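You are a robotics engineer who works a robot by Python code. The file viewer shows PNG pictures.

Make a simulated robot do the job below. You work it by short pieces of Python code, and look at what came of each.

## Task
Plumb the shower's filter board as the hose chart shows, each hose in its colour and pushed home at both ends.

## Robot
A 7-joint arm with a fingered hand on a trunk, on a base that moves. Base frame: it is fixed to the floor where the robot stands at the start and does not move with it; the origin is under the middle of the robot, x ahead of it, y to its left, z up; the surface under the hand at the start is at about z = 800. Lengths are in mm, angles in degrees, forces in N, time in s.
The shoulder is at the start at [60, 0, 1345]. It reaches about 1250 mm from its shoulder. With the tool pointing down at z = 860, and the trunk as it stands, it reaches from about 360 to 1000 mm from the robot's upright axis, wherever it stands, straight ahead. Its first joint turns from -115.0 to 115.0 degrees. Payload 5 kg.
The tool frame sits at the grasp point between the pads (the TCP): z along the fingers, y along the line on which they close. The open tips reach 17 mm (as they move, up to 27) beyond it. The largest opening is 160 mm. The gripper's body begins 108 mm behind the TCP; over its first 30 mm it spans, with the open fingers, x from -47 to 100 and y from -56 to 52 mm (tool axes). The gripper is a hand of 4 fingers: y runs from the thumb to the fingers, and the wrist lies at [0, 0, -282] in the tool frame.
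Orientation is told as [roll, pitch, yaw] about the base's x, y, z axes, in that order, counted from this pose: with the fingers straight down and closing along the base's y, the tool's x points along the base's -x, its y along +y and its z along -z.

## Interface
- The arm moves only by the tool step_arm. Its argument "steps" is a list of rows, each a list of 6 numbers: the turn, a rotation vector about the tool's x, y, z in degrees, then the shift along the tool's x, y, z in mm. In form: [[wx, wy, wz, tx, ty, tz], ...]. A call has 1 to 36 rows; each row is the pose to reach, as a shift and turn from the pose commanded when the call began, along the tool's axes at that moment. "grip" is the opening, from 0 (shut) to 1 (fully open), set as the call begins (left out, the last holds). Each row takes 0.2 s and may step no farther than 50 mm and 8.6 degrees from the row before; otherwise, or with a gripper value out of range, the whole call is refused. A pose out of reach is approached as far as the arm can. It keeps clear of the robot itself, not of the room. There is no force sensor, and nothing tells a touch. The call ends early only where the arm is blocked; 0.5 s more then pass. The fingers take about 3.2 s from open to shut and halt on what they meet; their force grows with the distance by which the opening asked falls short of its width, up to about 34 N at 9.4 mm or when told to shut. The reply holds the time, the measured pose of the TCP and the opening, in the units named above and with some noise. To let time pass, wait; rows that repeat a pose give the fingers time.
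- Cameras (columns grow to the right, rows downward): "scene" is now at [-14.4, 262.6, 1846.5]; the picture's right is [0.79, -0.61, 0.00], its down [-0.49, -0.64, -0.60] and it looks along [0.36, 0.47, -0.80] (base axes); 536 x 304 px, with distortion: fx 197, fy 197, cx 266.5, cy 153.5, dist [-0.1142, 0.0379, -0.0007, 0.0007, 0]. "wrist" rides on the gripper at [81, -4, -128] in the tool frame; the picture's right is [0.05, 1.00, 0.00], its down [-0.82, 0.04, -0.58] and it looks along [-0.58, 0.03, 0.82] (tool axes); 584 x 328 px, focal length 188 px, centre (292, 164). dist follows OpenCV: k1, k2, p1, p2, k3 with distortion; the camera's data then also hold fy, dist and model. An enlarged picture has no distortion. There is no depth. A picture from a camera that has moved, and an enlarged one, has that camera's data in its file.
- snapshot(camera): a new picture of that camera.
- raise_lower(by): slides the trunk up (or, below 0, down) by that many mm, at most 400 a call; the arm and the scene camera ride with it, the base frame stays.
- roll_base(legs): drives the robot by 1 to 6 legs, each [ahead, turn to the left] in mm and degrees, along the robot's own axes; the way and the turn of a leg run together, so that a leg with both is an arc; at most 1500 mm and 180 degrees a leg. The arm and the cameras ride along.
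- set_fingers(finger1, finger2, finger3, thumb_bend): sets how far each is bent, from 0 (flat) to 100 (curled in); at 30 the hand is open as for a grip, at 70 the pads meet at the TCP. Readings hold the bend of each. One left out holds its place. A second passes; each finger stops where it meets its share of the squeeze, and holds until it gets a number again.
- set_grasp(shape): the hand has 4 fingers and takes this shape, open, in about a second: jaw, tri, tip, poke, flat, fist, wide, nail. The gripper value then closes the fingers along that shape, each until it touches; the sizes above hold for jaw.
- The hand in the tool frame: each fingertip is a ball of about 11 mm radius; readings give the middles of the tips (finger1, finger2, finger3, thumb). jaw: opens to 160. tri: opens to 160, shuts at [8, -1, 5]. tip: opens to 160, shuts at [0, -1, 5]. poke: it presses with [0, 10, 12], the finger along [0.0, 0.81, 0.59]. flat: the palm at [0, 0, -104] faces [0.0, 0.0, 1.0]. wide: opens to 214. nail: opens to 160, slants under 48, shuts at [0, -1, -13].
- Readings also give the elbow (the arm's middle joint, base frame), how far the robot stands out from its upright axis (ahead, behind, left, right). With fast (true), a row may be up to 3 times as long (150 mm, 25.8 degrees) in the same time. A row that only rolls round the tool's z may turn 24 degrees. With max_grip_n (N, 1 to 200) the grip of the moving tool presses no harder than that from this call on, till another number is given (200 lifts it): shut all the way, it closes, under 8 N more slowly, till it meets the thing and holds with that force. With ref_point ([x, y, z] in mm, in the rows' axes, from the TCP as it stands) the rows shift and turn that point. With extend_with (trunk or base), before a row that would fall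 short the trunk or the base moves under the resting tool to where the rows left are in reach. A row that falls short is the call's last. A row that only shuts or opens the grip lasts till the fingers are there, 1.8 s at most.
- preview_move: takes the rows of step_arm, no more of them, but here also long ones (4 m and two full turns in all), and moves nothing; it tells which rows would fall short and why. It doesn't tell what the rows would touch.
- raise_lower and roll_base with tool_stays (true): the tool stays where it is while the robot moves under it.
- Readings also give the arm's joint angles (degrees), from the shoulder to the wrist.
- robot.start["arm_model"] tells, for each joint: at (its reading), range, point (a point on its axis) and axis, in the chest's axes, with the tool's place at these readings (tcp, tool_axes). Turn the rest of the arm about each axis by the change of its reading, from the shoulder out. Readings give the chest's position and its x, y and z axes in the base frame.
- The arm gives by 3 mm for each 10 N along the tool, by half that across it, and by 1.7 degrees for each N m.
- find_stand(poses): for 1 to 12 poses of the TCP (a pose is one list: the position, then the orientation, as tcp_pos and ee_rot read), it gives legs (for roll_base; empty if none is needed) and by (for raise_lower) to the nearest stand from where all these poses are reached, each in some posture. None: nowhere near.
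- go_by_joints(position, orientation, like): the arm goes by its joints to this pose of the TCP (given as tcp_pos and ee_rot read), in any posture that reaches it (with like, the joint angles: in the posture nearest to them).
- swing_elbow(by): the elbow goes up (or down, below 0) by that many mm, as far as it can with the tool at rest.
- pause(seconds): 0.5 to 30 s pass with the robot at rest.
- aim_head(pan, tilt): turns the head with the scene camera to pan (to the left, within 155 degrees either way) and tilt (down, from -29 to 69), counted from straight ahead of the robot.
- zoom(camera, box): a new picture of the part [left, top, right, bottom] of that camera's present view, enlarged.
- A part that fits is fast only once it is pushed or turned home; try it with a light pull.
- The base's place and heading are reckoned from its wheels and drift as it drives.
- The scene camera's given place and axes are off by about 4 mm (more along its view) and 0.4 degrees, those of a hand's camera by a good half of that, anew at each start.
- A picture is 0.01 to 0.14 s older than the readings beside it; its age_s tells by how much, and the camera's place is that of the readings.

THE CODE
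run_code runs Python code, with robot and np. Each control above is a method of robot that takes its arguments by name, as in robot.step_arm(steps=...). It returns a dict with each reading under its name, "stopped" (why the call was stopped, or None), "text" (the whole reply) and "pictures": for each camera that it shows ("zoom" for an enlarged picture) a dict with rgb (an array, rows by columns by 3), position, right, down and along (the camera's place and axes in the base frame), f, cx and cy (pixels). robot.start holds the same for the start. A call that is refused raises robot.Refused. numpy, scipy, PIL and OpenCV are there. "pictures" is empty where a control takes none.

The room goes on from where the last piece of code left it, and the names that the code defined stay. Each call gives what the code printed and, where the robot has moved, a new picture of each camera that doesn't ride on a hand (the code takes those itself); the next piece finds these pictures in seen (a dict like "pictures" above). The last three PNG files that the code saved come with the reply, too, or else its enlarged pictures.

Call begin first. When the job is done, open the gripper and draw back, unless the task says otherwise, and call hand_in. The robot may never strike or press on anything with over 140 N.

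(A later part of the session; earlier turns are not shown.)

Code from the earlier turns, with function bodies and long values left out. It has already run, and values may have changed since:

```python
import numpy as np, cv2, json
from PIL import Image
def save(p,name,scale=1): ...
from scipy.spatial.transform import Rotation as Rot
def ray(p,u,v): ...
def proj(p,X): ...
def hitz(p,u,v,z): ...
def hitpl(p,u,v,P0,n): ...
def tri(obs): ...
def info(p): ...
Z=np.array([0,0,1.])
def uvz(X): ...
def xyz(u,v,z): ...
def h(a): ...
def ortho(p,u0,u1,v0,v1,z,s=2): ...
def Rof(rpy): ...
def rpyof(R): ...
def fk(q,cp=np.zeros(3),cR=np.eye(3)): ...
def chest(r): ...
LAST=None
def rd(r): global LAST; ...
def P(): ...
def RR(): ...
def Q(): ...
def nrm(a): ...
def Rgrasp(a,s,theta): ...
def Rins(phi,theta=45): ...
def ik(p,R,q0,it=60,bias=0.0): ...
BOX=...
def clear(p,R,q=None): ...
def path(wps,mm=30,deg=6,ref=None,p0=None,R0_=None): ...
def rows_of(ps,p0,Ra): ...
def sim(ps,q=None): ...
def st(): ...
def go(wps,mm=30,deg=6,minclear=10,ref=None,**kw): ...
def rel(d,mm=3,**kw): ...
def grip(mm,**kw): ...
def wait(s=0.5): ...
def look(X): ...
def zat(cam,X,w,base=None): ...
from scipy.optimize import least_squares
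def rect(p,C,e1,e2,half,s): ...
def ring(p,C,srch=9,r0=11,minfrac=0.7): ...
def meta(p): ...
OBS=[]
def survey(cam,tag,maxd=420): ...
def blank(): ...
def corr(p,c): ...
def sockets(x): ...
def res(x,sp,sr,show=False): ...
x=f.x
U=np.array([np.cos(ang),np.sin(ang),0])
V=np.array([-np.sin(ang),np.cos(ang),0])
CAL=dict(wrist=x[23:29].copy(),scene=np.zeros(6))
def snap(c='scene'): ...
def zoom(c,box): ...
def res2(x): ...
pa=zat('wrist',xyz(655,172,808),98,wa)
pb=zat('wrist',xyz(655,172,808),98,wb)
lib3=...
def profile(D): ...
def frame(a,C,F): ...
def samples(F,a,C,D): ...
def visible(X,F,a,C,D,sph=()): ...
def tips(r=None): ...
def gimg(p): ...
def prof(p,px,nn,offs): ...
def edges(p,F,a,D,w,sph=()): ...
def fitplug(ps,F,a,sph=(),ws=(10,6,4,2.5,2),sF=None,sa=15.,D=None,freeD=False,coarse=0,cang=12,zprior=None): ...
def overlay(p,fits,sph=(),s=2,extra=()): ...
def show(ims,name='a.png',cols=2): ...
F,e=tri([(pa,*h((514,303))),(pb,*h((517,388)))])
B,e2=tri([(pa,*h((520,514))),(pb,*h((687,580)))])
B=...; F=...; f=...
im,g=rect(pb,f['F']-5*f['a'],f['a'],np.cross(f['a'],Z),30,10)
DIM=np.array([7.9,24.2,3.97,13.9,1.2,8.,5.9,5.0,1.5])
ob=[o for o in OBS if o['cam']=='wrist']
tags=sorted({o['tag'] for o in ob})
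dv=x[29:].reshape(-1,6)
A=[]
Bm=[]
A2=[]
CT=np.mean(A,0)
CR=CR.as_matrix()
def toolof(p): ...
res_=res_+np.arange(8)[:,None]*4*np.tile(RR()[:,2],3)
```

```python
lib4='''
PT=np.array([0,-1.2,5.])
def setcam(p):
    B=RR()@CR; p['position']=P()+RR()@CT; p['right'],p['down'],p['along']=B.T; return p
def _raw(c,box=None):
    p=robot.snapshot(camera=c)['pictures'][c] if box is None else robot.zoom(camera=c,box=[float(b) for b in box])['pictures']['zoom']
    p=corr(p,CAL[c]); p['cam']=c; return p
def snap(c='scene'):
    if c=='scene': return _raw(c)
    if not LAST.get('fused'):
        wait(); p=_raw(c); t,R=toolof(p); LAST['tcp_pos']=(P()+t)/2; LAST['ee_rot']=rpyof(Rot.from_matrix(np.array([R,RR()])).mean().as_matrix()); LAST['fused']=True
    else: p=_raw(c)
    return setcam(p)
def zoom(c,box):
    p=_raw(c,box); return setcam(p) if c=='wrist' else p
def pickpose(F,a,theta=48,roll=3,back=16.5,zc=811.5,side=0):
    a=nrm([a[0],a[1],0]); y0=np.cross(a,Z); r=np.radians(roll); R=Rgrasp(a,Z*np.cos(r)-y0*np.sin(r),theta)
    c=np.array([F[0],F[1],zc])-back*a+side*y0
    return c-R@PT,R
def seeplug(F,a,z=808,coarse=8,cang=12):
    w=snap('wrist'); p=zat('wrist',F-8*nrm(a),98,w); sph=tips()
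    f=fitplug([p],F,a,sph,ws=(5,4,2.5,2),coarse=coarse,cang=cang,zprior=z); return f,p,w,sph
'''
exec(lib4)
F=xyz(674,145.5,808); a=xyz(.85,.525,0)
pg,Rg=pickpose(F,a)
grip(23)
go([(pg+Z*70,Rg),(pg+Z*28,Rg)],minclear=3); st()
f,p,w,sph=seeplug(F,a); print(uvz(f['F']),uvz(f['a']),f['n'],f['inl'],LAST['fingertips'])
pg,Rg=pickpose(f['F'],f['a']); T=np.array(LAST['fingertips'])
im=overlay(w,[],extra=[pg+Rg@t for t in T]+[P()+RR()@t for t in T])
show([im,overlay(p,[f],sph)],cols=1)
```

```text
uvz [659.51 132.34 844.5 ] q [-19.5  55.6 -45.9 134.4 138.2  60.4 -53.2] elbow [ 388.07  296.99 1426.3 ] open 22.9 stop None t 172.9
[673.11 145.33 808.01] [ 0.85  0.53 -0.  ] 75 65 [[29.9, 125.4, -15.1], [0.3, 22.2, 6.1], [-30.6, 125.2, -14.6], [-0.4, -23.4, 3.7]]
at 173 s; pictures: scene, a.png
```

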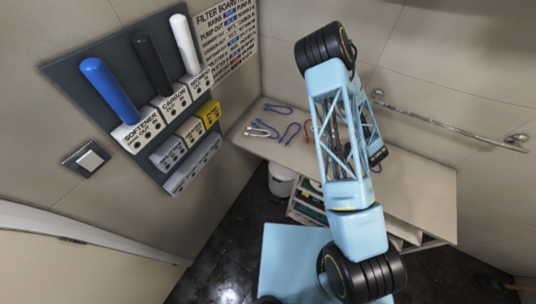

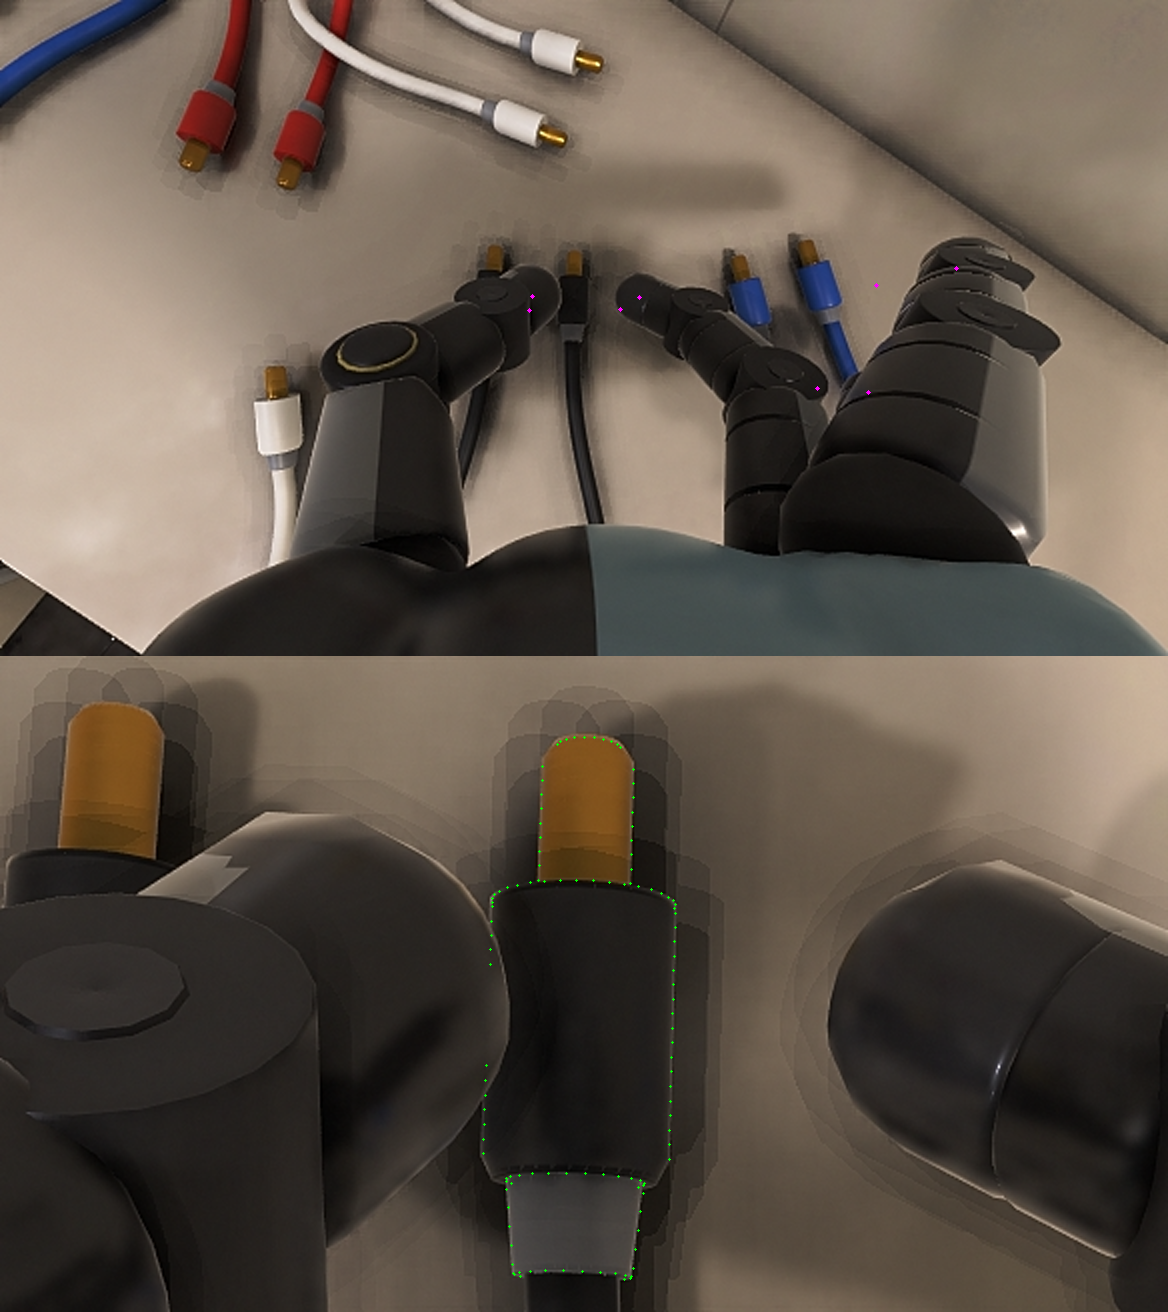

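```python
PT=np.array([0,0.3,5.])
pg,Rg=pickpose(f['F'],f['a'],roll=2.5,zc=812.5,side=1.5)
go([(pg+Z*18,Rg)],minclear=-5); wait(); st()
go([(pg,Rg)],mm=4,minclear=-5); st(); print(uvz(pg))
f,p,w,sph=seeplug(f['F'],f['a'],coarse=4,cang=6); print(uvz(f['F']),uvz(f['a']),f['n'],f['inl'],LAST['fingertips']); st()
print('in tool',RR().T@(f['F']-16.5*f['a']-P()))
show([overlay(p,[f],sph,s=1),w])
```

```text
uvz [657.48 135.9  835.  ] q [-19.1  56.6 -45.1 134.2 138.6  61.4 -53.5] elbow [ 390.85  299.62 1414.3 ] open 22.9 stop None t 174.5
uvz [654.54 134.75 819.  ] q [-18.1  58.5 -43.9 133.6 139.7  62.6 -53.9] elbow [ 403.29  300.06 1401.5 ] open 23.7 stop None t 175.9
[656.87 133.87 816.2 ]
[672.32 145.47 810.59] [ 0.85  0.53 -0.04] 86 76 [[29.9, 125.4, -15.1], [0.3, 22.2, 6.1], [-30.6, 125.2, -14.6], [-0.2, -23.7, 3.6]]
uvz [655.9  134.47 819.02] q [-18.   58.5 -43.8 133.6 139.6  62.7 -53.8] elbow [ 401.38  298.05 1400.9 ] open 23.7 stop None t 176.5
in tool [-2.82 -0.79  7.96]
at 176 s; pictures: scene, a.png
```

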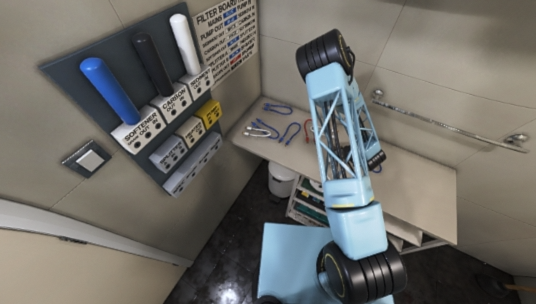

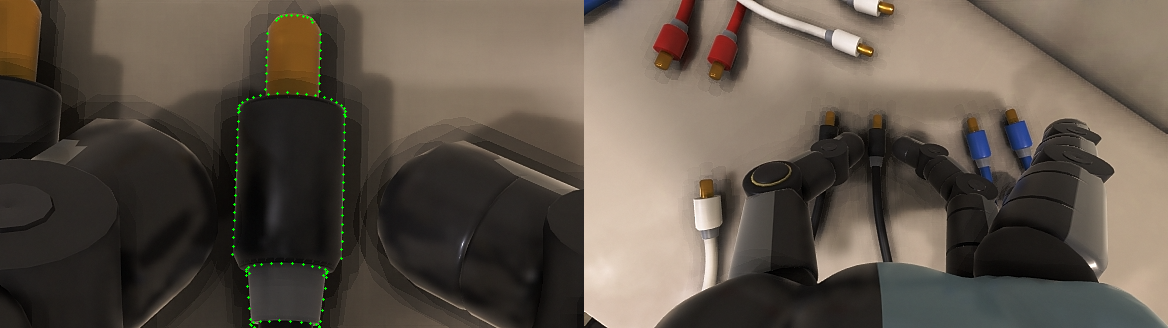

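```python
y0=np.cross(a,Z)
for d in [-2*y0,-2*Z,2*y0,-1.5*Z]:
    rel(d); w=snap('wrist'); print(uvz(P()),LAST['ee_rot'],LAST['fingertips'],LAST['opening'])
f,p,w,sph=seeplug(f['F'],f['a'],coarse=4,cang=6); print(uvz(f['F']),uvz(f['a']),f['n'],f['inl']); print('in tool',RR().T@(f['F']-16.5*f['a']-P()))
p2=zat('wrist',f['F']-10*a-10*y0,160,w)
show([overlay(p,[f],sph,s=1),p2])
```

```text
[655.98 134.9  819.49] [   2.49   42.24 -133.02] [[29.9, 125.4, -15.1], [0.3, 22.2, 6.1], [-30.6, 125.2, -14.6], [0.1, -23.0, 3.1]] 22.2
[656.17 134.67 818.55] [   2.29   42.33 -133.16] [[29.9, 125.4, -15.1], [0.3, 22.2, 6.1], [-30.6, 125.2, -14.6], [0.8, -23.1, 3.6]] 24.0
[656.36 133.24 819.19] [   2.32   42.31 -133.18] [[29.9, 125.4, -15.1], [0.3, 22.2, 6.1], [-30.6, 125.2, -14.6], [-0.6, -25.3, 3.6]] 23.2
[656.1  133.   819.55] [   2.     42.47 -133.42] [[29.9, 125.4, -15.1], [0.3, 22.2, 6.1], [-30.6, 125.2, -14.6], [-0.6, -25.3, 3.6]] 23.3
[672.3  145.3  810.84] [ 0.84  0.54 -0.04] 91 80
in tool [-2.67 -1.91  8.5 ]
at 181 s; pictures: scene, a.png
```

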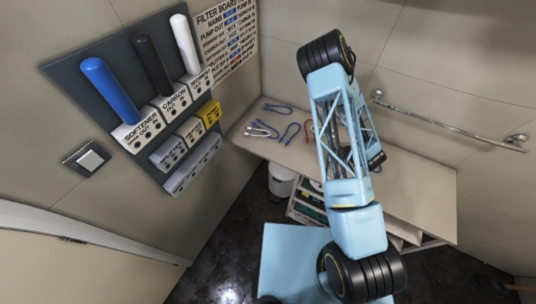

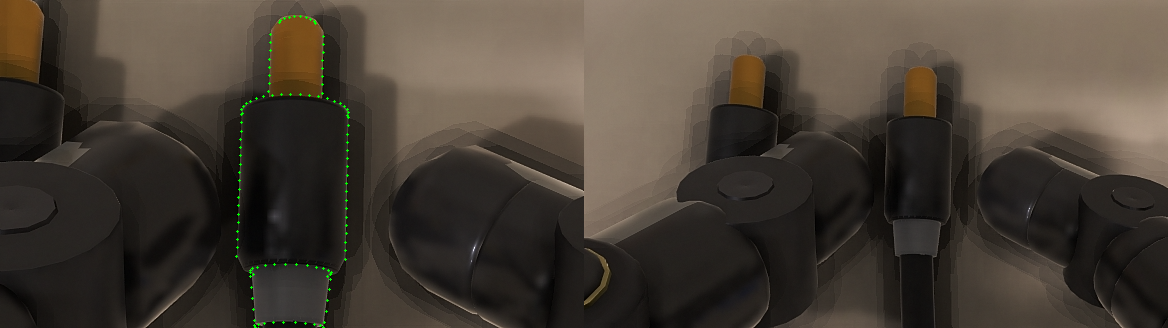

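```python
rel(6.5*Z); w=snap('wrist'); print(uvz(P()),LAST['fingertips'])
grip(44); w=snap('wrist'); print(uvz(P()),LAST['fingertips'])
p2=zat('wrist',f['F']-10*a-10*y0,160,w)
grip(24); w=snap('wrist')
for k in range(3):
    rel(-1.5*Z); w=snap('wrist'); print(uvz(P()),LAST['fingertips'])
p3=zat('wrist',f['F']-10*a-10*y0,160,w)
show([p2,p3])
```

```text
[656.91 133.34 820.69] [[29.9, 125.4, -15.1], [0.3, 22.2, 6.1], [-30.6, 125.2, -14.6], [0.4, -25.3, 5.5]]
[655.5 134.  820.1] [[29.9, 125.4, -15.1], [-0.1, 33.4, 6.2], [-30.6, 125.2, -14.6], [0.9, -37.6, 4.9]]
[656.03 133.24 820.31] [[30.6, 124.1, -15.0], [0.1, 23.0, 6.2], [-30.0, 124.4, -15.1], [0.1, -24.6, 3.9]]
[655.97 133.26 819.76] [[30.6, 124.1, -15.0], [0.1, 23.0, 6.2], [-30.0, 124.4, -15.1], [-0.1, -24.7, 4.5]]
[655.91 132.38 819.71] [[30.6, 124.1, -15.0], [0.1, 23.0, 6.2], [-30.0, 124.4, -15.1], [-0.1, -24.7, 3.5]]
at 189 s; pictures: scene, a.png
```

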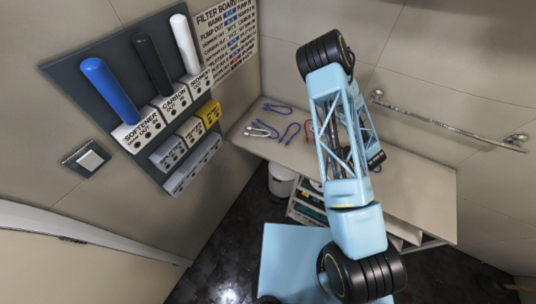

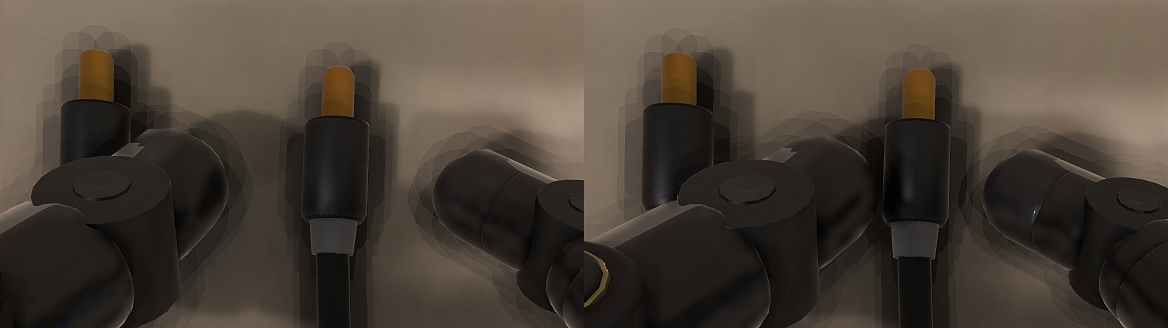

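```python
rel(3*Z)
r=grip(0); w=snap('wrist'); print(r['text'])
p2=zat('wrist',P()+RR()@np.array([8,0,14]),98,w)
rel(40*Z,mm=8); w=snap('wrist'); st(); print(LAST['fingertips'])
p3=zat('wrist',P()+RR()@np.array([8,0,14]),98,w)
show([p2,p3,w])
```

```text
clock: 191.7
tcp_pos: [606.5, 282.0, 820.0]
ee_rot: [3.4, 41.8, -131.9]
opening: 8.0
shape: tip
bend: [14.0, 70.0, 12.0, 68.0]
fingertips: [[30.2, 110.8, -4.3], [0.6, 11.7, 5.0], [-30.1, 113.3, -7.5], [-0.3, -15.4, 3.1]]
joint angles: [-18.6, 58.4, -44.0, 133.7, 139.9, 62.1, -54.5]
elbow: [322.4, 385.1, 1403.8]
joints allow a turn about the tool's z of: [280.0, -160.0]
trunk travel left (down, up): [-522.0, 468.0]
robot x, y, heading: [-1.5, 0.9, 37.2]
stands out: [705.0, 310.0, 350.0, 350.0]
chest position: [-0.4, 0.4, 1167.5]
chest axes: [[0.7953, 0.6063, 0.0002], [-0.6063, 0.7953, -0.0003], [-0.0004, 0.0001, 1.0]]
head pan, tilt: [5.1, 55.0]
uvz [655.98 133.83 856.23] q [-19.6  53.5 -46.4 135.  135.8  59.3 -52.9] elbow [ 377.27  290.   1438.8 ] open 0.1 stop None t 194.8
[[30.1, 105.8, -0.8], [0.2, 5.4, 6.2], [-29.6, 106.1, -0.9], [-0.5, -10.3, 2.7]]
at 195 s; pictures: scene, a.png
```

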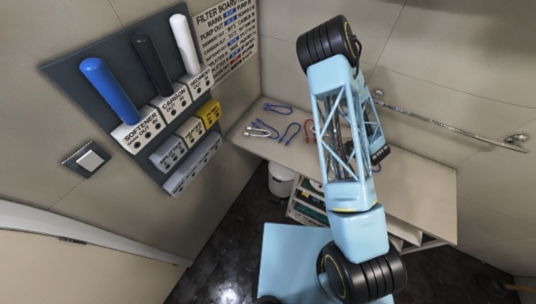

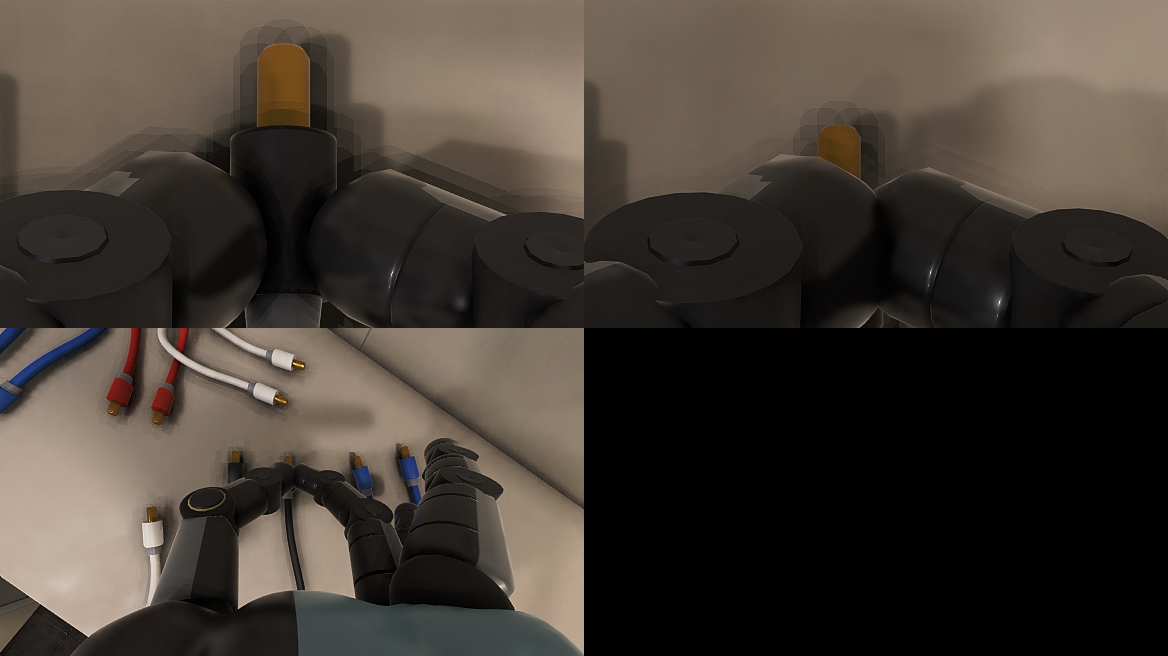

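```python
ZT=802.5; ZP=810.5; BOX['table']=(440,900,-470,900,760,ZT)
grip(26); wait(1.5)
f,p,w,sph=seeplug(xyz(672.3,145.3,ZP),a,z=ZP,coarse=6); print(uvz(f['F']),uvz(f['a']),f['n'],f['inl'],LAST['fingertips'])
pg,Rg=pickpose(f['F'],f['a'],roll=2,zc=ZT+12,side=0,back=15)
go([(pg+Z*15,Rg)],minclear=-5); snap('wrist')
go([(pg,Rg)],mm=4,minclear=-5); w=snap('wrist'); st(); print(uvz(pg))
p1=zat('wrist',P()+RR()@np.array([4,0,9]),98,w)
r=grip(0,max_grip_n=5); wait(1); w=snap('wrist'); st(); print(LAST['fingertips'])
p2=zat('wrist',P()+RR()@np.array([4,0,9]),98,w)
rel(30*Z,mm=5); w=snap('wrist'); st(); print(LAST['fingertips'])
p3=zat('wrist',P()+RR()@np.array([4,0,9]),98,w)
show([p1,p2,p3,w])
```

```text
[670.4  146.37 808.95] [0.82 0.57 0.  ] 84 68 [[30.4, 125.2, -14.8], [-0.2, 23.3, 6.4], [-29.7, 125.2, -14.7], [0.3, -26.1, 4.1]]
uvz [655.42 135.81 819.13] q [-17.3  58.6 -44.3 133.  136.7  64.1 -54.7] elbow [ 407.32  292.33 1398.3 ] open 27.5 stop None t 200.9
[655.11 136.22 818.2 ]
uvz [656.33 135.26 820.39] q [-17.9  58.8 -44.6 133.2 137.8  63.6 -55.2] elbow [ 405.88  297.09 1397.4 ] open 7.0 stop None t 204.1
[[28.9, 99.9, 1.6], [0.5, 15.1, 6.6], [-30.2, 112.0, -5.2], [-0.1, -15.7, 4.4]]
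uvz [655.66 136.38 848.89] q [-18.4  54.8 -46.1 134.1 134.   62.  -53.5] elbow [ 388.95  286.4  1426.8 ] open 0.1 stop None t 206.2
[[29.3, 123.9, -14.2], [-0.2, 9.7, 5.5], [-29.9, 124.6, -14.4], [0.0, -11.7, 3.6]]
at 206 s; pictures: scene, a.png
```

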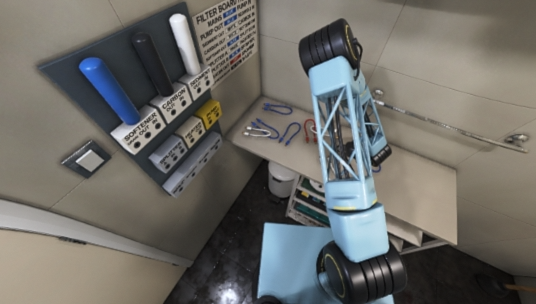

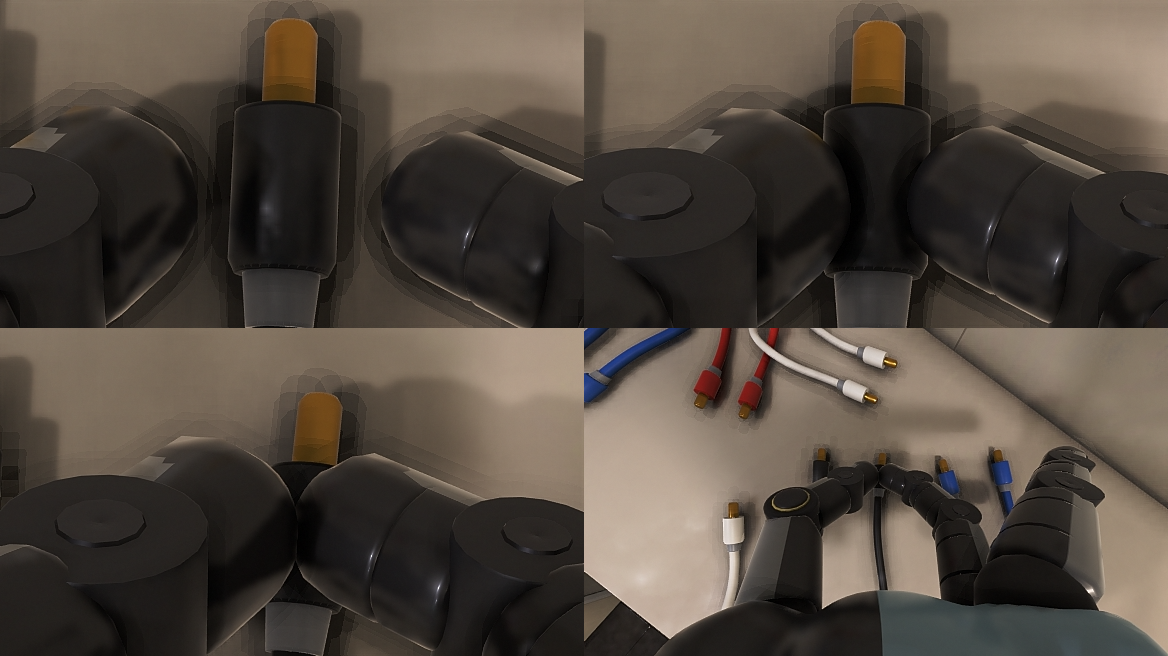

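```python
ZT=800; ZP=808; BOX['table']=(440,900,-470,900,760,ZT)
grip(26)
go([(P()+Z*120,None),(xyz(520,350,1050),Rgrasp(V,Z,60)),(xyz(250,520,1330),Rins(90,60))]); st()
look(P()); s=snap(); print(uvz(s['position']), RR().T@nrm(s['position']-P()))
blank()
```

```text
uvz [ 250.83  518.32 1332.3 ] q [-28.7  20.  -16.4 115.1  77.  110.1  42.6] elbow [ 190.3   187.15 1623.8 ] open 25.1 stop None t 213.5
[ -72.43  218.99 1692.26] [-0.74 -0.63  0.23]
at 215 s; pictures: scene, a.png
```

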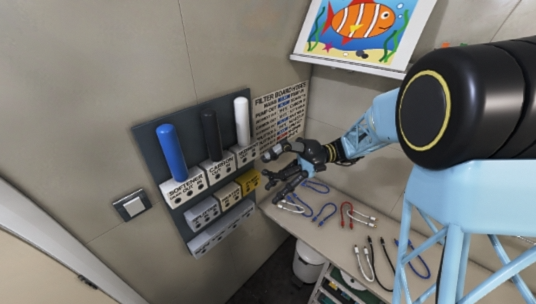

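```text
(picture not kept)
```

```python
Rn=RR()@Rot.from_euler('z',40,degrees=True).as_matrix()
go([(P()+xyz(-30,-20,20),Rn)]); st(); s=snap(); print(RR().T@nrm(s['position']-P()))
def profpic():
    wait(); p=zat('scene',P()-RR()[:,2]*20,90); im,g=rect(p,P()-RR()[:,2]*15,RR()[:,1],RR()[:,2],75,4); im=np.ascontiguousarray(im[100:500])
    for t in np.array(LAST['fingertips'])[[1,3]]: cv2.circle(im,(int((t[1]+75)*4),int((t[2]+15+75)*4-100)),2,(255,0,0),-1)
    for k in range(-20,31,10): cv2.line(im,(290,(k+90)*4-100),(310,(k+90)*4-100),(0,255,0),1)
    print(LAST['fingertips'],LAST['opening'],LAST['bend']); return im
ims=[profpic()]
robot.set_grasp(shape='nail'); grip(26); wait(2); ims.append(profpic())
grip(14); wait(1); ims.append(profpic())
robot.set_grasp(shape='jaw'); rd(robot.set_fingers(finger1=0,finger3=0,finger2=65,thumb_bend=65)); wait(1); ims.append(profpic())
show(ims)
```

```text
uvz [ 219.58  497.05 1351.2 ] q [-30.1  15.  -16.9 119.6  77.1 108.9  83.5] elbow [ 163.48  155.07 1643.4 ] open 25.1 stop None t 216.4
[-0.98 -0.02  0.22]
[[30.1, 120.2, -9.6], [0.6, 23.3, 6.3], [-30.1, 125.2, -15.4], [-0.3, -26.2, 4.2]] 25.1 [5.0, 64.0, 1.0, 63.0]
[[29.6, 124.3, -14.5], [0.0, 23.1, -12.3], [-30.1, 125.2, -15.2], [0.6, -25.5, -14.0]] 26.8 [1.0, 69.0, 1.0, 54.0]
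[[30.3, 125.3, -14.9], [-0.4, 17.4, -12.9], [-30.4, 124.7, -15.2], [-0.3, -19.8, -14.3]] 13.9 [1.0, 72.0, 1.0, 57.0]
[[29.6, 120.7, -12.7], [-0.1, 58.0, 12.9], [-29.7, 120.0, -10.7], [-0.2, -56.9, 14.0]] 167.6 [4.0, 45.0, 5.0, 66.0]
at 230 s; pictures: scene, a.png
```

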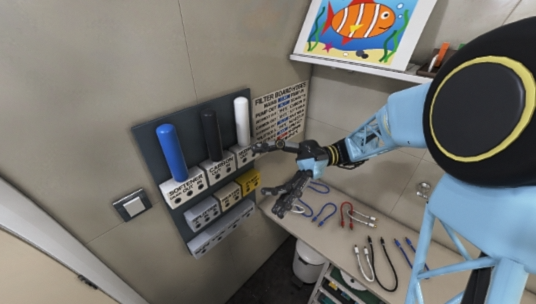

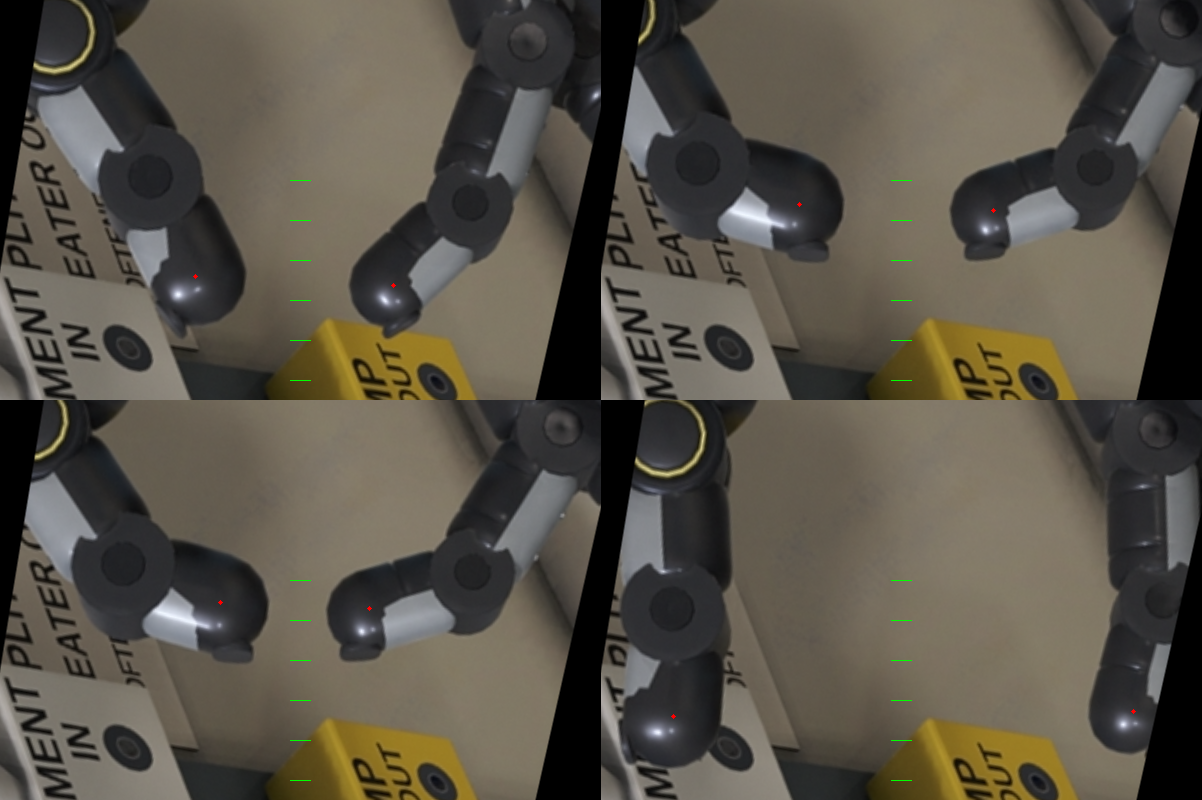

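```python
robot.set_grasp(shape='tip'); grip(24,max_grip_n=10); wait(2)
go([(xyz(300,500,1250),Rins(60,50)),(xyz(520,420,1000),Rgrasp(V,Z,70))]); st()
Rg=Rgrasp(U,Z,90)
for Rt in [Rgrasp(U,Z,90),Rgrasp(-U,Z,90)]: print(sim(path([(xyz(550,425,900),Rt),(xyz(550,425,830),Rt)])))
look(xyz(600,400,800)); s=snap(); w=snap('wrist')
Image.fromarray(ortho(w,400,900,0,800,806,1.2)).save('a.png')
```

```text
uvz [519.98 421.63 998.3 ] q [-29.3  25.9 -24.8 118.8  50.1  37.5  -9.5] elbow [ 218.64  218.25 1598.1 ] open 23.8 stop None t 241.4
(array([-48.2 ,  54.66, -44.56, 107.39,  56.54,  43.33,  84.77]), np.float64(5.55519059932449e-06), (np.float64(14.0), 'table', 0))
(array([-25.37,  44.89, -13.29, 107.4 ,  19.02,  29.87, -66.79]), np.float64(4.895090740928611e-06), (np.float64(14.0), 'table', 0))
at 243 s; pictures: scene, a.png
```

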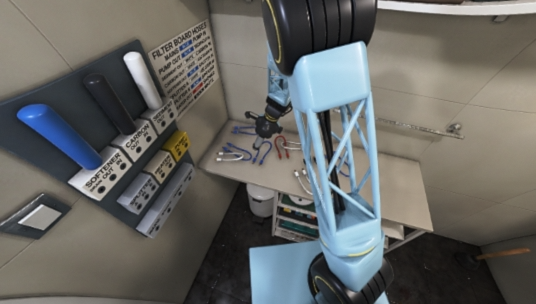

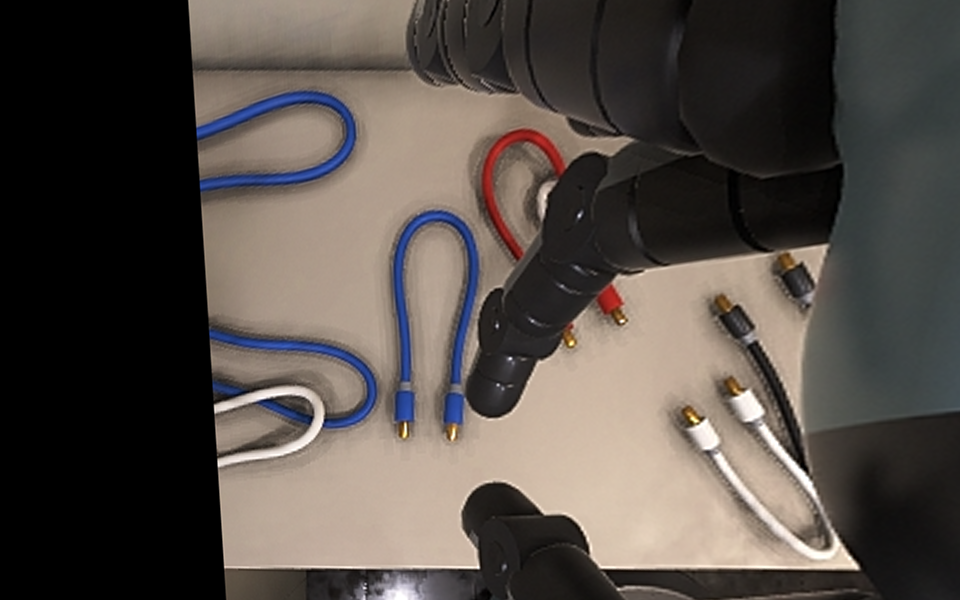

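```python
BOX['table']=(423,900,-470,900,760,ZT)
DIM=np.array([8.0,24.3,4.0,14.,1.2,8.,6.,5.0,1.5])
F=xyz(546.7,422.5,808); a=-U; Rg=Rgrasp(U,Z,90)
go([(F+12*U+Z*90,Rg),(F+12*U+Z*45,Rg)]); st()
f,p,w,sph=seeplug(F,a); print(uvz(f['F']),uvz(f['a']),f['n'],f['inl'])
a=nrm(f['a']*[1,1,0]); Rg=Rgrasp(-a,Z,90); c=f['F']-12*a; c[2]=819
go([(c+Z*15,Rg)],minclear=-5); snap('wrist')
go([(c+Z*2,Rg)],mm=4,minclear=-5); w=snap('wrist'); st()
for k in range(3):
    rel(-1.5*Z); w=snap('wrist'); print(uvz(P()),LAST['fingertips'])
p1=zat('wrist',P()+RR()@np.array([0,0,9]),98,w)
show([overlay(p,[f],sph,s=1),p1,w])
```

```text
uvz [559.91 424.9  854.9 ] q [-48.8  53.8 -47.1 106.4  55.2  46.   85.7] elbow [ 211.02  415.43 1438.9 ] open 23.8 stop None t 247.2
[547.5  423.18 806.36] [-1.    0.07  0.  ] 88 84
uvz [561.39 421.98 819.62] q [-48.   56.9 -45.9 106.3  59.1  44.5  86.8] elbow [ 217.69  427.1  1413.4 ] open 23.8 stop None t 250.7
[561.2  421.81 818.1 ] [[30.1, 124.1, -15.2], [0.0, 21.8, 6.0], [-29.8, 124.3, -15.0], [0.4, -24.9, 3.9]]
[561.26 422.09 817.94] [[30.1, 124.1, -15.2], [0.0, 21.8, 6.0], [-29.8, 124.3, -15.0], [0.6, -24.1, 3.9]]
[560.26 421.95 818.1 ] [[30.1, 124.1, -15.2], [0.0, 21.8, 6.0], [-29.8, 124.3, -15.0], [0.1, -25.1, 4.1]]
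at 254 s; pictures: scene, a.png
```

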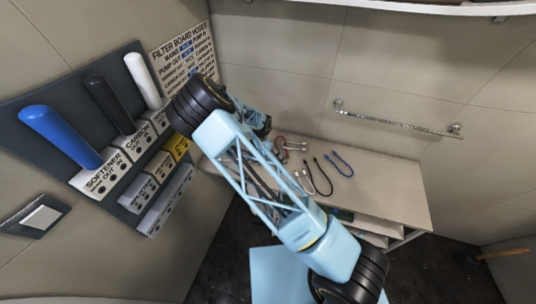

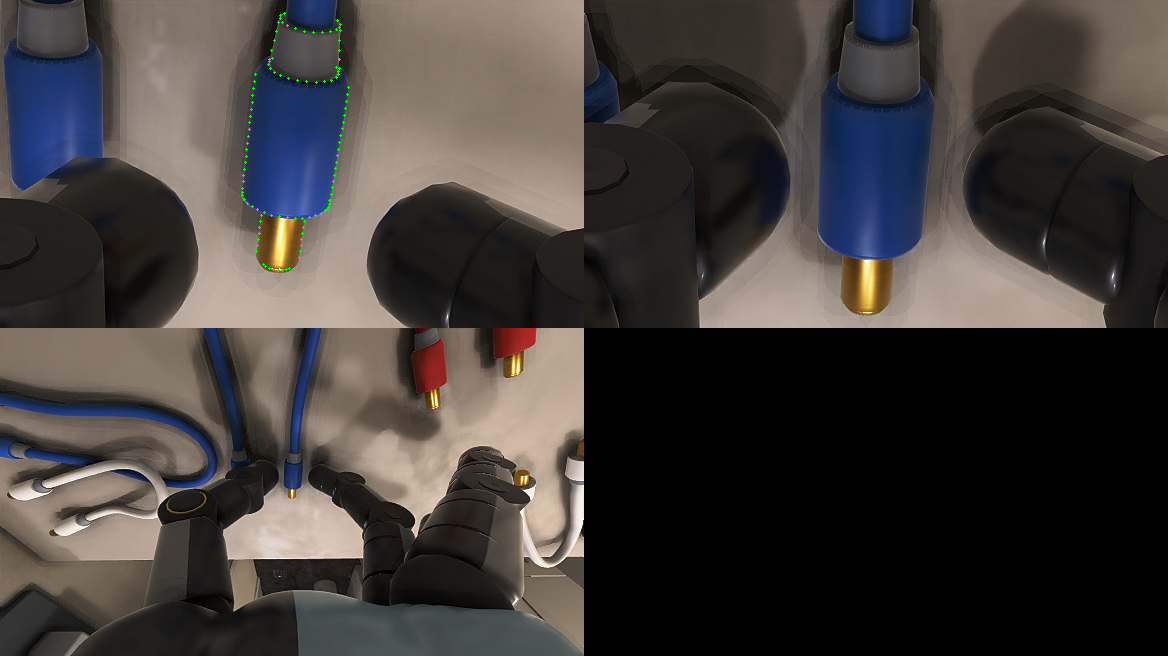

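```python
ZT=799; ZP=807
rel(1.2*Z)
r=grip(0,max_grip_n=10); wait(1); w=snap('wrist'); st(); print(LAST['fingertips'])
p2=zat('wrist',P()+RR()@np.array([0,0,9]),98,w)
rel(30*Z,mm=5); w=snap('wrist'); st(); print(LAST['fingertips'])
p3=zat('wrist',P()+RR()@np.array([0,0,9]),98,w)
show([p2,p3,w])
```

```text
uvz [559.52 421.99 819.13] q [-47.9  56.9 -45.7 106.4  59.3  44.3  86.6] elbow [ 221.72  427.18 1415.1 ] open 10.2 stop None t 256.6
[[29.9, 98.1, 3.5], [0.1, 13.3, 6.6], [-29.8, 99.9, 2.5], [-0.2, -18.2, 3.3]]
uvz [559.19 421.99 848.37] q [-49.   54.7 -47.5 106.7  56.8  46.   88.3] elbow [ 210.47  418.74 1430.5 ] open 10.2 stop None t 258.7
[[29.7, 96.5, 4.2], [0.1, 13.3, 6.6], [-30.0, 94.9, 3.6], [-0.2, -18.2, 3.3]]
at 259 s; pictures: scene, a.png
```

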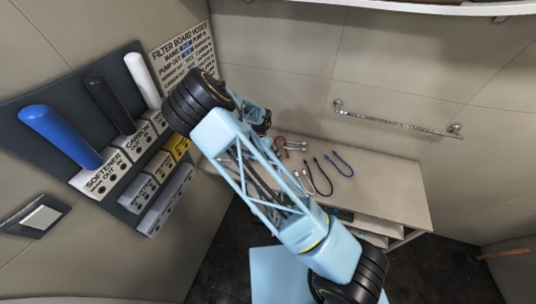

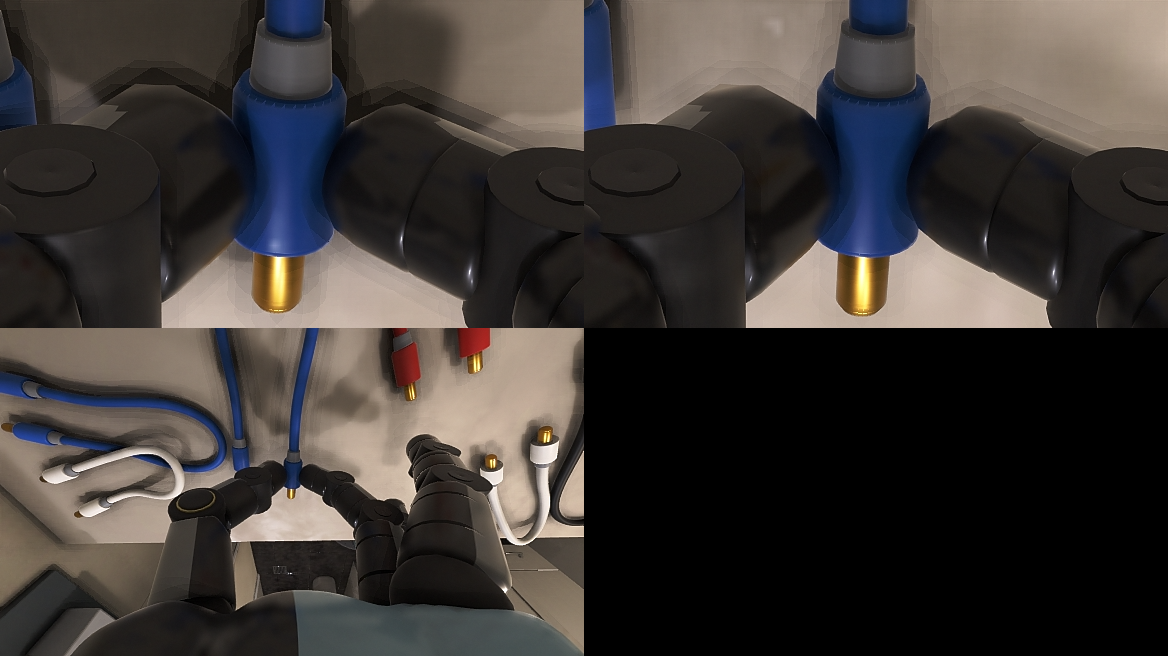

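```python
rel(70*Z,mm=8); wait(); st()
r=rd(robot.swing_elbow(by=100)); st()
look(P()); s=snap(); p=zat('scene',P()+40*U-20*Z,90); w=snap('wrist'); show([p,w])
```

```text
uvz [559.34 422.47 918.5 ] q [-52.2  50.  -52.7 106.6  51.6  51.1  91.8] elbow [ 179.75  405.37 1467.8 ] open 10.2 stop None t 261.3
uvz [559.51 422.33 918.6 ] q [-31.   38.5 -21.8 106.5  21.2  39.1 114.9] elbow [ 264.31  296.01 1532.5 ] open 10.2 stop None t 263.4
at 265 s; pictures: scene, a.png
```

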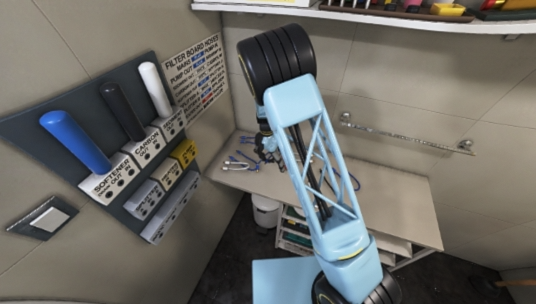

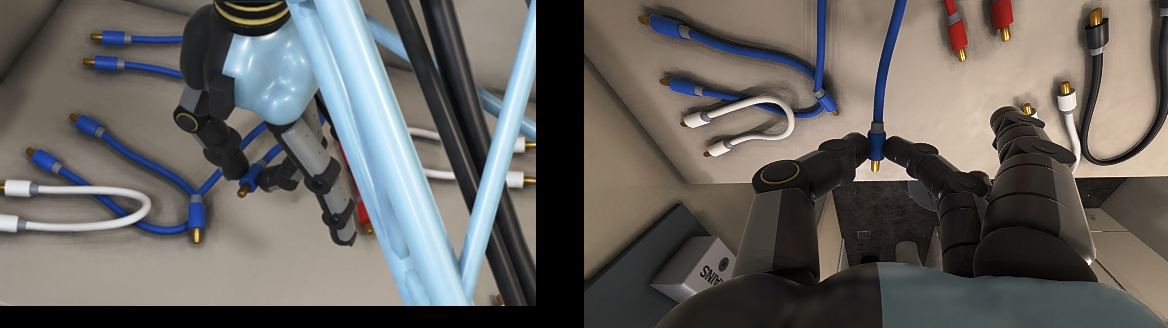

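```python
go([(P()+Z*200,None),(xyz(330,470,1250),Rgrasp(nrm(U-1.2*V),Z,90) if 0 else Rgrasp(nrm(-U*0.6+V*0.8),Z,90))],mm=20,deg=4); wait(2); st()
look(P()); s=snap(); p=zat('scene',P()+40*V-90*Z,150); w=snap('wrist'); show([p,w])
```

```text
uvz [ 328.52  470.2  1252.9 ] q [-38.5   4.5  -4.5 106.9   0.5  69.2  20.9] elbow [  93.19   97.02 1663.9 ] open 0.2 stop None t 276.7
at 278 s; pictures: scene, a.png
```

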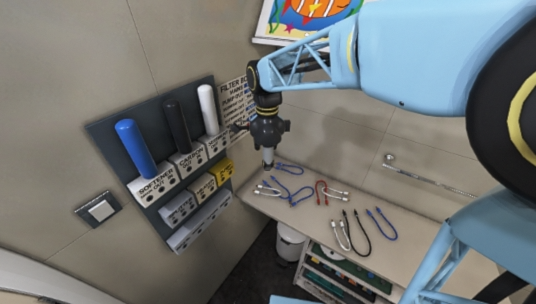

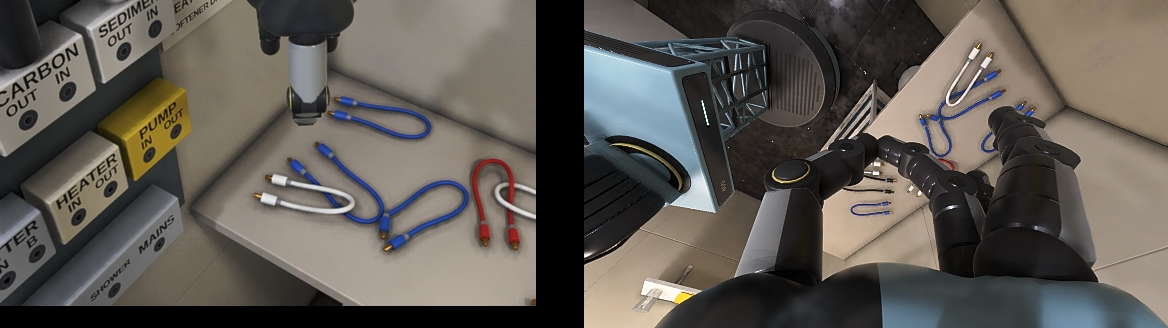

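```python
grip(24,max_grip_n=10)
def tmap(ps,v0=-200,v1=760,s=1.25,u0=380,u1=860):
    im=np.ascontiguousarray(ortho(ps,u0,u1,v0,v1,805,s))
    for v in range(int(np.ceil(v0/100))*100,int(v1),100):
        x_=int((v1-v)*s); cv2.line(im,(x_,0),(x_,8),(0,0,0),1); cv2.putText(im,str(v),(x_-15,22),0,0.45,(0,0,0),1)
        for u in range(int(np.ceil(u0/100))*100,int(u1),100): cv2.drawMarker(im,(x_,int((u1-u)*s)),(0,120,0),cv2.MARKER_CROSS,6,1)
    for u in range(int(np.ceil(u0/100))*100,int(u1),100): cv2.putText(im,str(u),(2,int((u1-u)*s)+5),0,0.45,(0,0,0),1)
    return im
go([(xyz(480,300,1150),Rgrasp(-U,Z,100))]); st()
w=snap('wrist'); Image.fromarray(tmap(w)).save('a.png')
```

```text
uvz [ 482.03  299.28 1147.  ] q [-23.8   3.3 -12.2 123.1  -7.1  45.7 -49.7] elbow [ 108.34   72.46 1665.4 ] open 23.6 stop None t 282.0
at 283 s; pictures: scene, a.png
```

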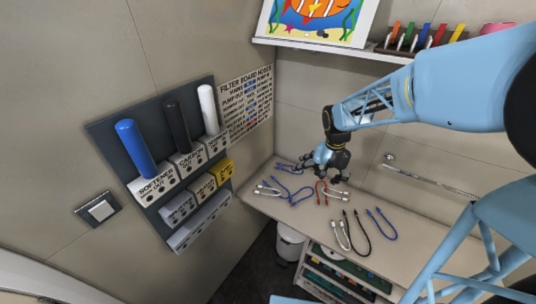

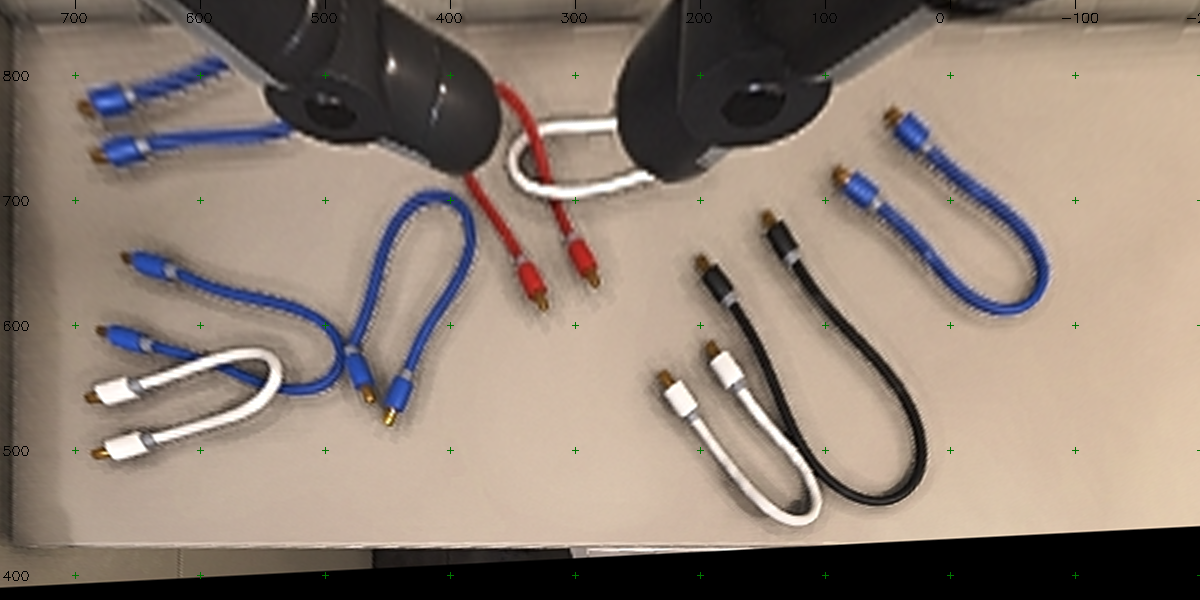

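```python
lib5='''
def dirv(deg): return U*np.cos(np.radians(deg))+V*np.sin(np.radians(deg))
def head(a): return np.degrees(np.arctan2(a@V,a@U))
def uppinch(F,a,sgn=1,back=12,force=10,opening=24,z=None,coarse=8):
    a=nrm([a[0],a[1],0]); Rg=Rgrasp(sgn*a,Z,90); c=np.array(F)-back*a; c[2]=ZP
    if abs(LAST['opening']-opening)>2: grip(opening)
    go([(c+Z*100,Rg),(c+Z*48-sgn*a*0,Rg)])
    f,p,w,sph=seeplug(F,a,z=ZP if z is None else z,coarse=coarse); print('plug',uvz(f['F']),head(f['a']),f['n'],f['inl'])
    im=overlay(p,[f],sph,s=1)
    if f['inl']<0.6*f['n']: show([im,w]); raise Exception('bad fit')
    o,d=p['position'],f['F']-p['position']; Fz=o+d*((ZP if z is None else z)-o[2])/d[2]
    a=nrm(f['a']*[1,1,0]); Rg=Rgrasp(sgn*a,Z,90); c=Fz-back*a; c[2]=ZT+19-0.5
    go([(c+Z*15,Rg)],minclear=-5); snap('wrist')
    go([(c,Rg)],mm=4,minclear=-5); w=snap('wrist'); st()
    grip(0,max_grip_n=force); wait(1); w=snap('wrist'); st()
    return [im,zat('wrist',P()+RR()@np.array([0,0,9]),98,w)]
'''
exec(lib5)
ims=uppinch(xyz(576,184,ZP),dirv(25)); show(ims)
```

```text
plug [574.43 188.37 809.27] 34.85675351881365 104 101
uvz [564.27 181.2  819.99] q [-11.3  41.3 -21.  123.   37.6  21.5  39. ] elbow [ 357.11  218.83 1513.6 ] open 24.9 stop None t 292.2
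uvz [562.96 181.61 819.21] q [-10.9  41.4 -20.6 122.9  37.7  21.6  38.6] elbow [ 356.15  216.07 1516.  ] open 12.5 stop None t 295.6
at 296 s; pictures: scene, a.png
```

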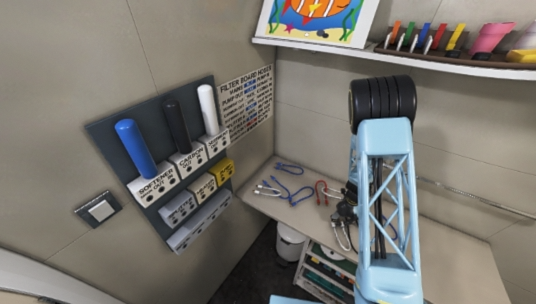

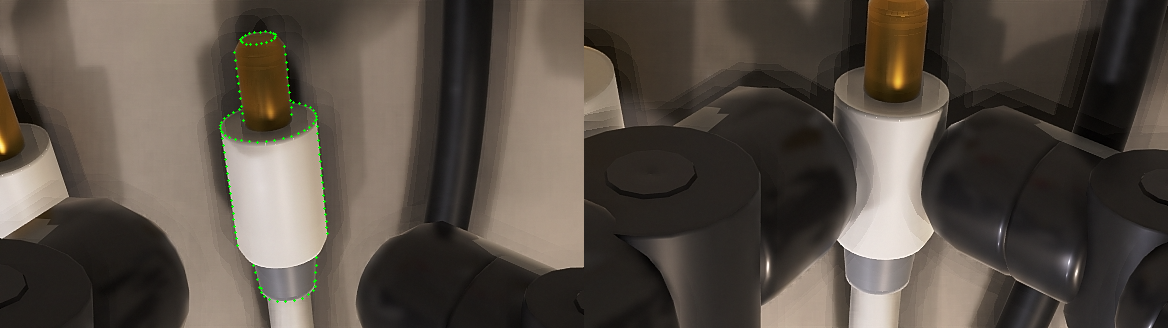

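```python
def swing(C0,C1,dh,lift=4,n=8,p0=None,R0_=None):
    p0=P() if p0 is None else p0; Ra=RR() if R0_ is None else R0_; C0=xyz(*C0,0); C1=xyz(*C1,0); wps=[(p0+Z*lift,Ra)]
    for i in range(1,n+1):
        Rz=Rot.from_euler('z',dh*i/n,degrees=True).as_matrix(); wps.append((C0+(C1-C0)*i/n+Rz@(p0-C0)+Z*lift,Rz@Ra))
    return wps
wps=swing((505,170),(515,310),145); print(sim(path(wps)))
go(wps[:5],mm=10,deg=5,minclear=-5); st(); w1=snap('wrist')
go(wps[5:],mm=10,deg=5,minclear=-5); st(); w=snap('wrist')
p=zat('scene',P()+50*U,90); show([w1,w,p])
```

```text
(array([ -6.48,  38.  ,   7.61, 126.13, -15.14,  16.41, -38.78]), np.float64(9.770220625255881e-06), (np.float64(7.4), 'table', 0))
uvz [517.97 297.85 822.7 ] q [-11.6  39.   -5.9 122.7  12.3  18.1   1.9] elbow [ 338.77  225.13 1527.6 ] open 12.4 stop None t 299.4
uvz [459.97 334.11 825.6 ] q [ -5.9  37.8   8.3 126.2 -16.1  16.7 -37.8] elbow [ 345.44  197.34 1537.3 ] open 12.6 stop None t 303.6
at 304 s; pictures: scene, a.png
```

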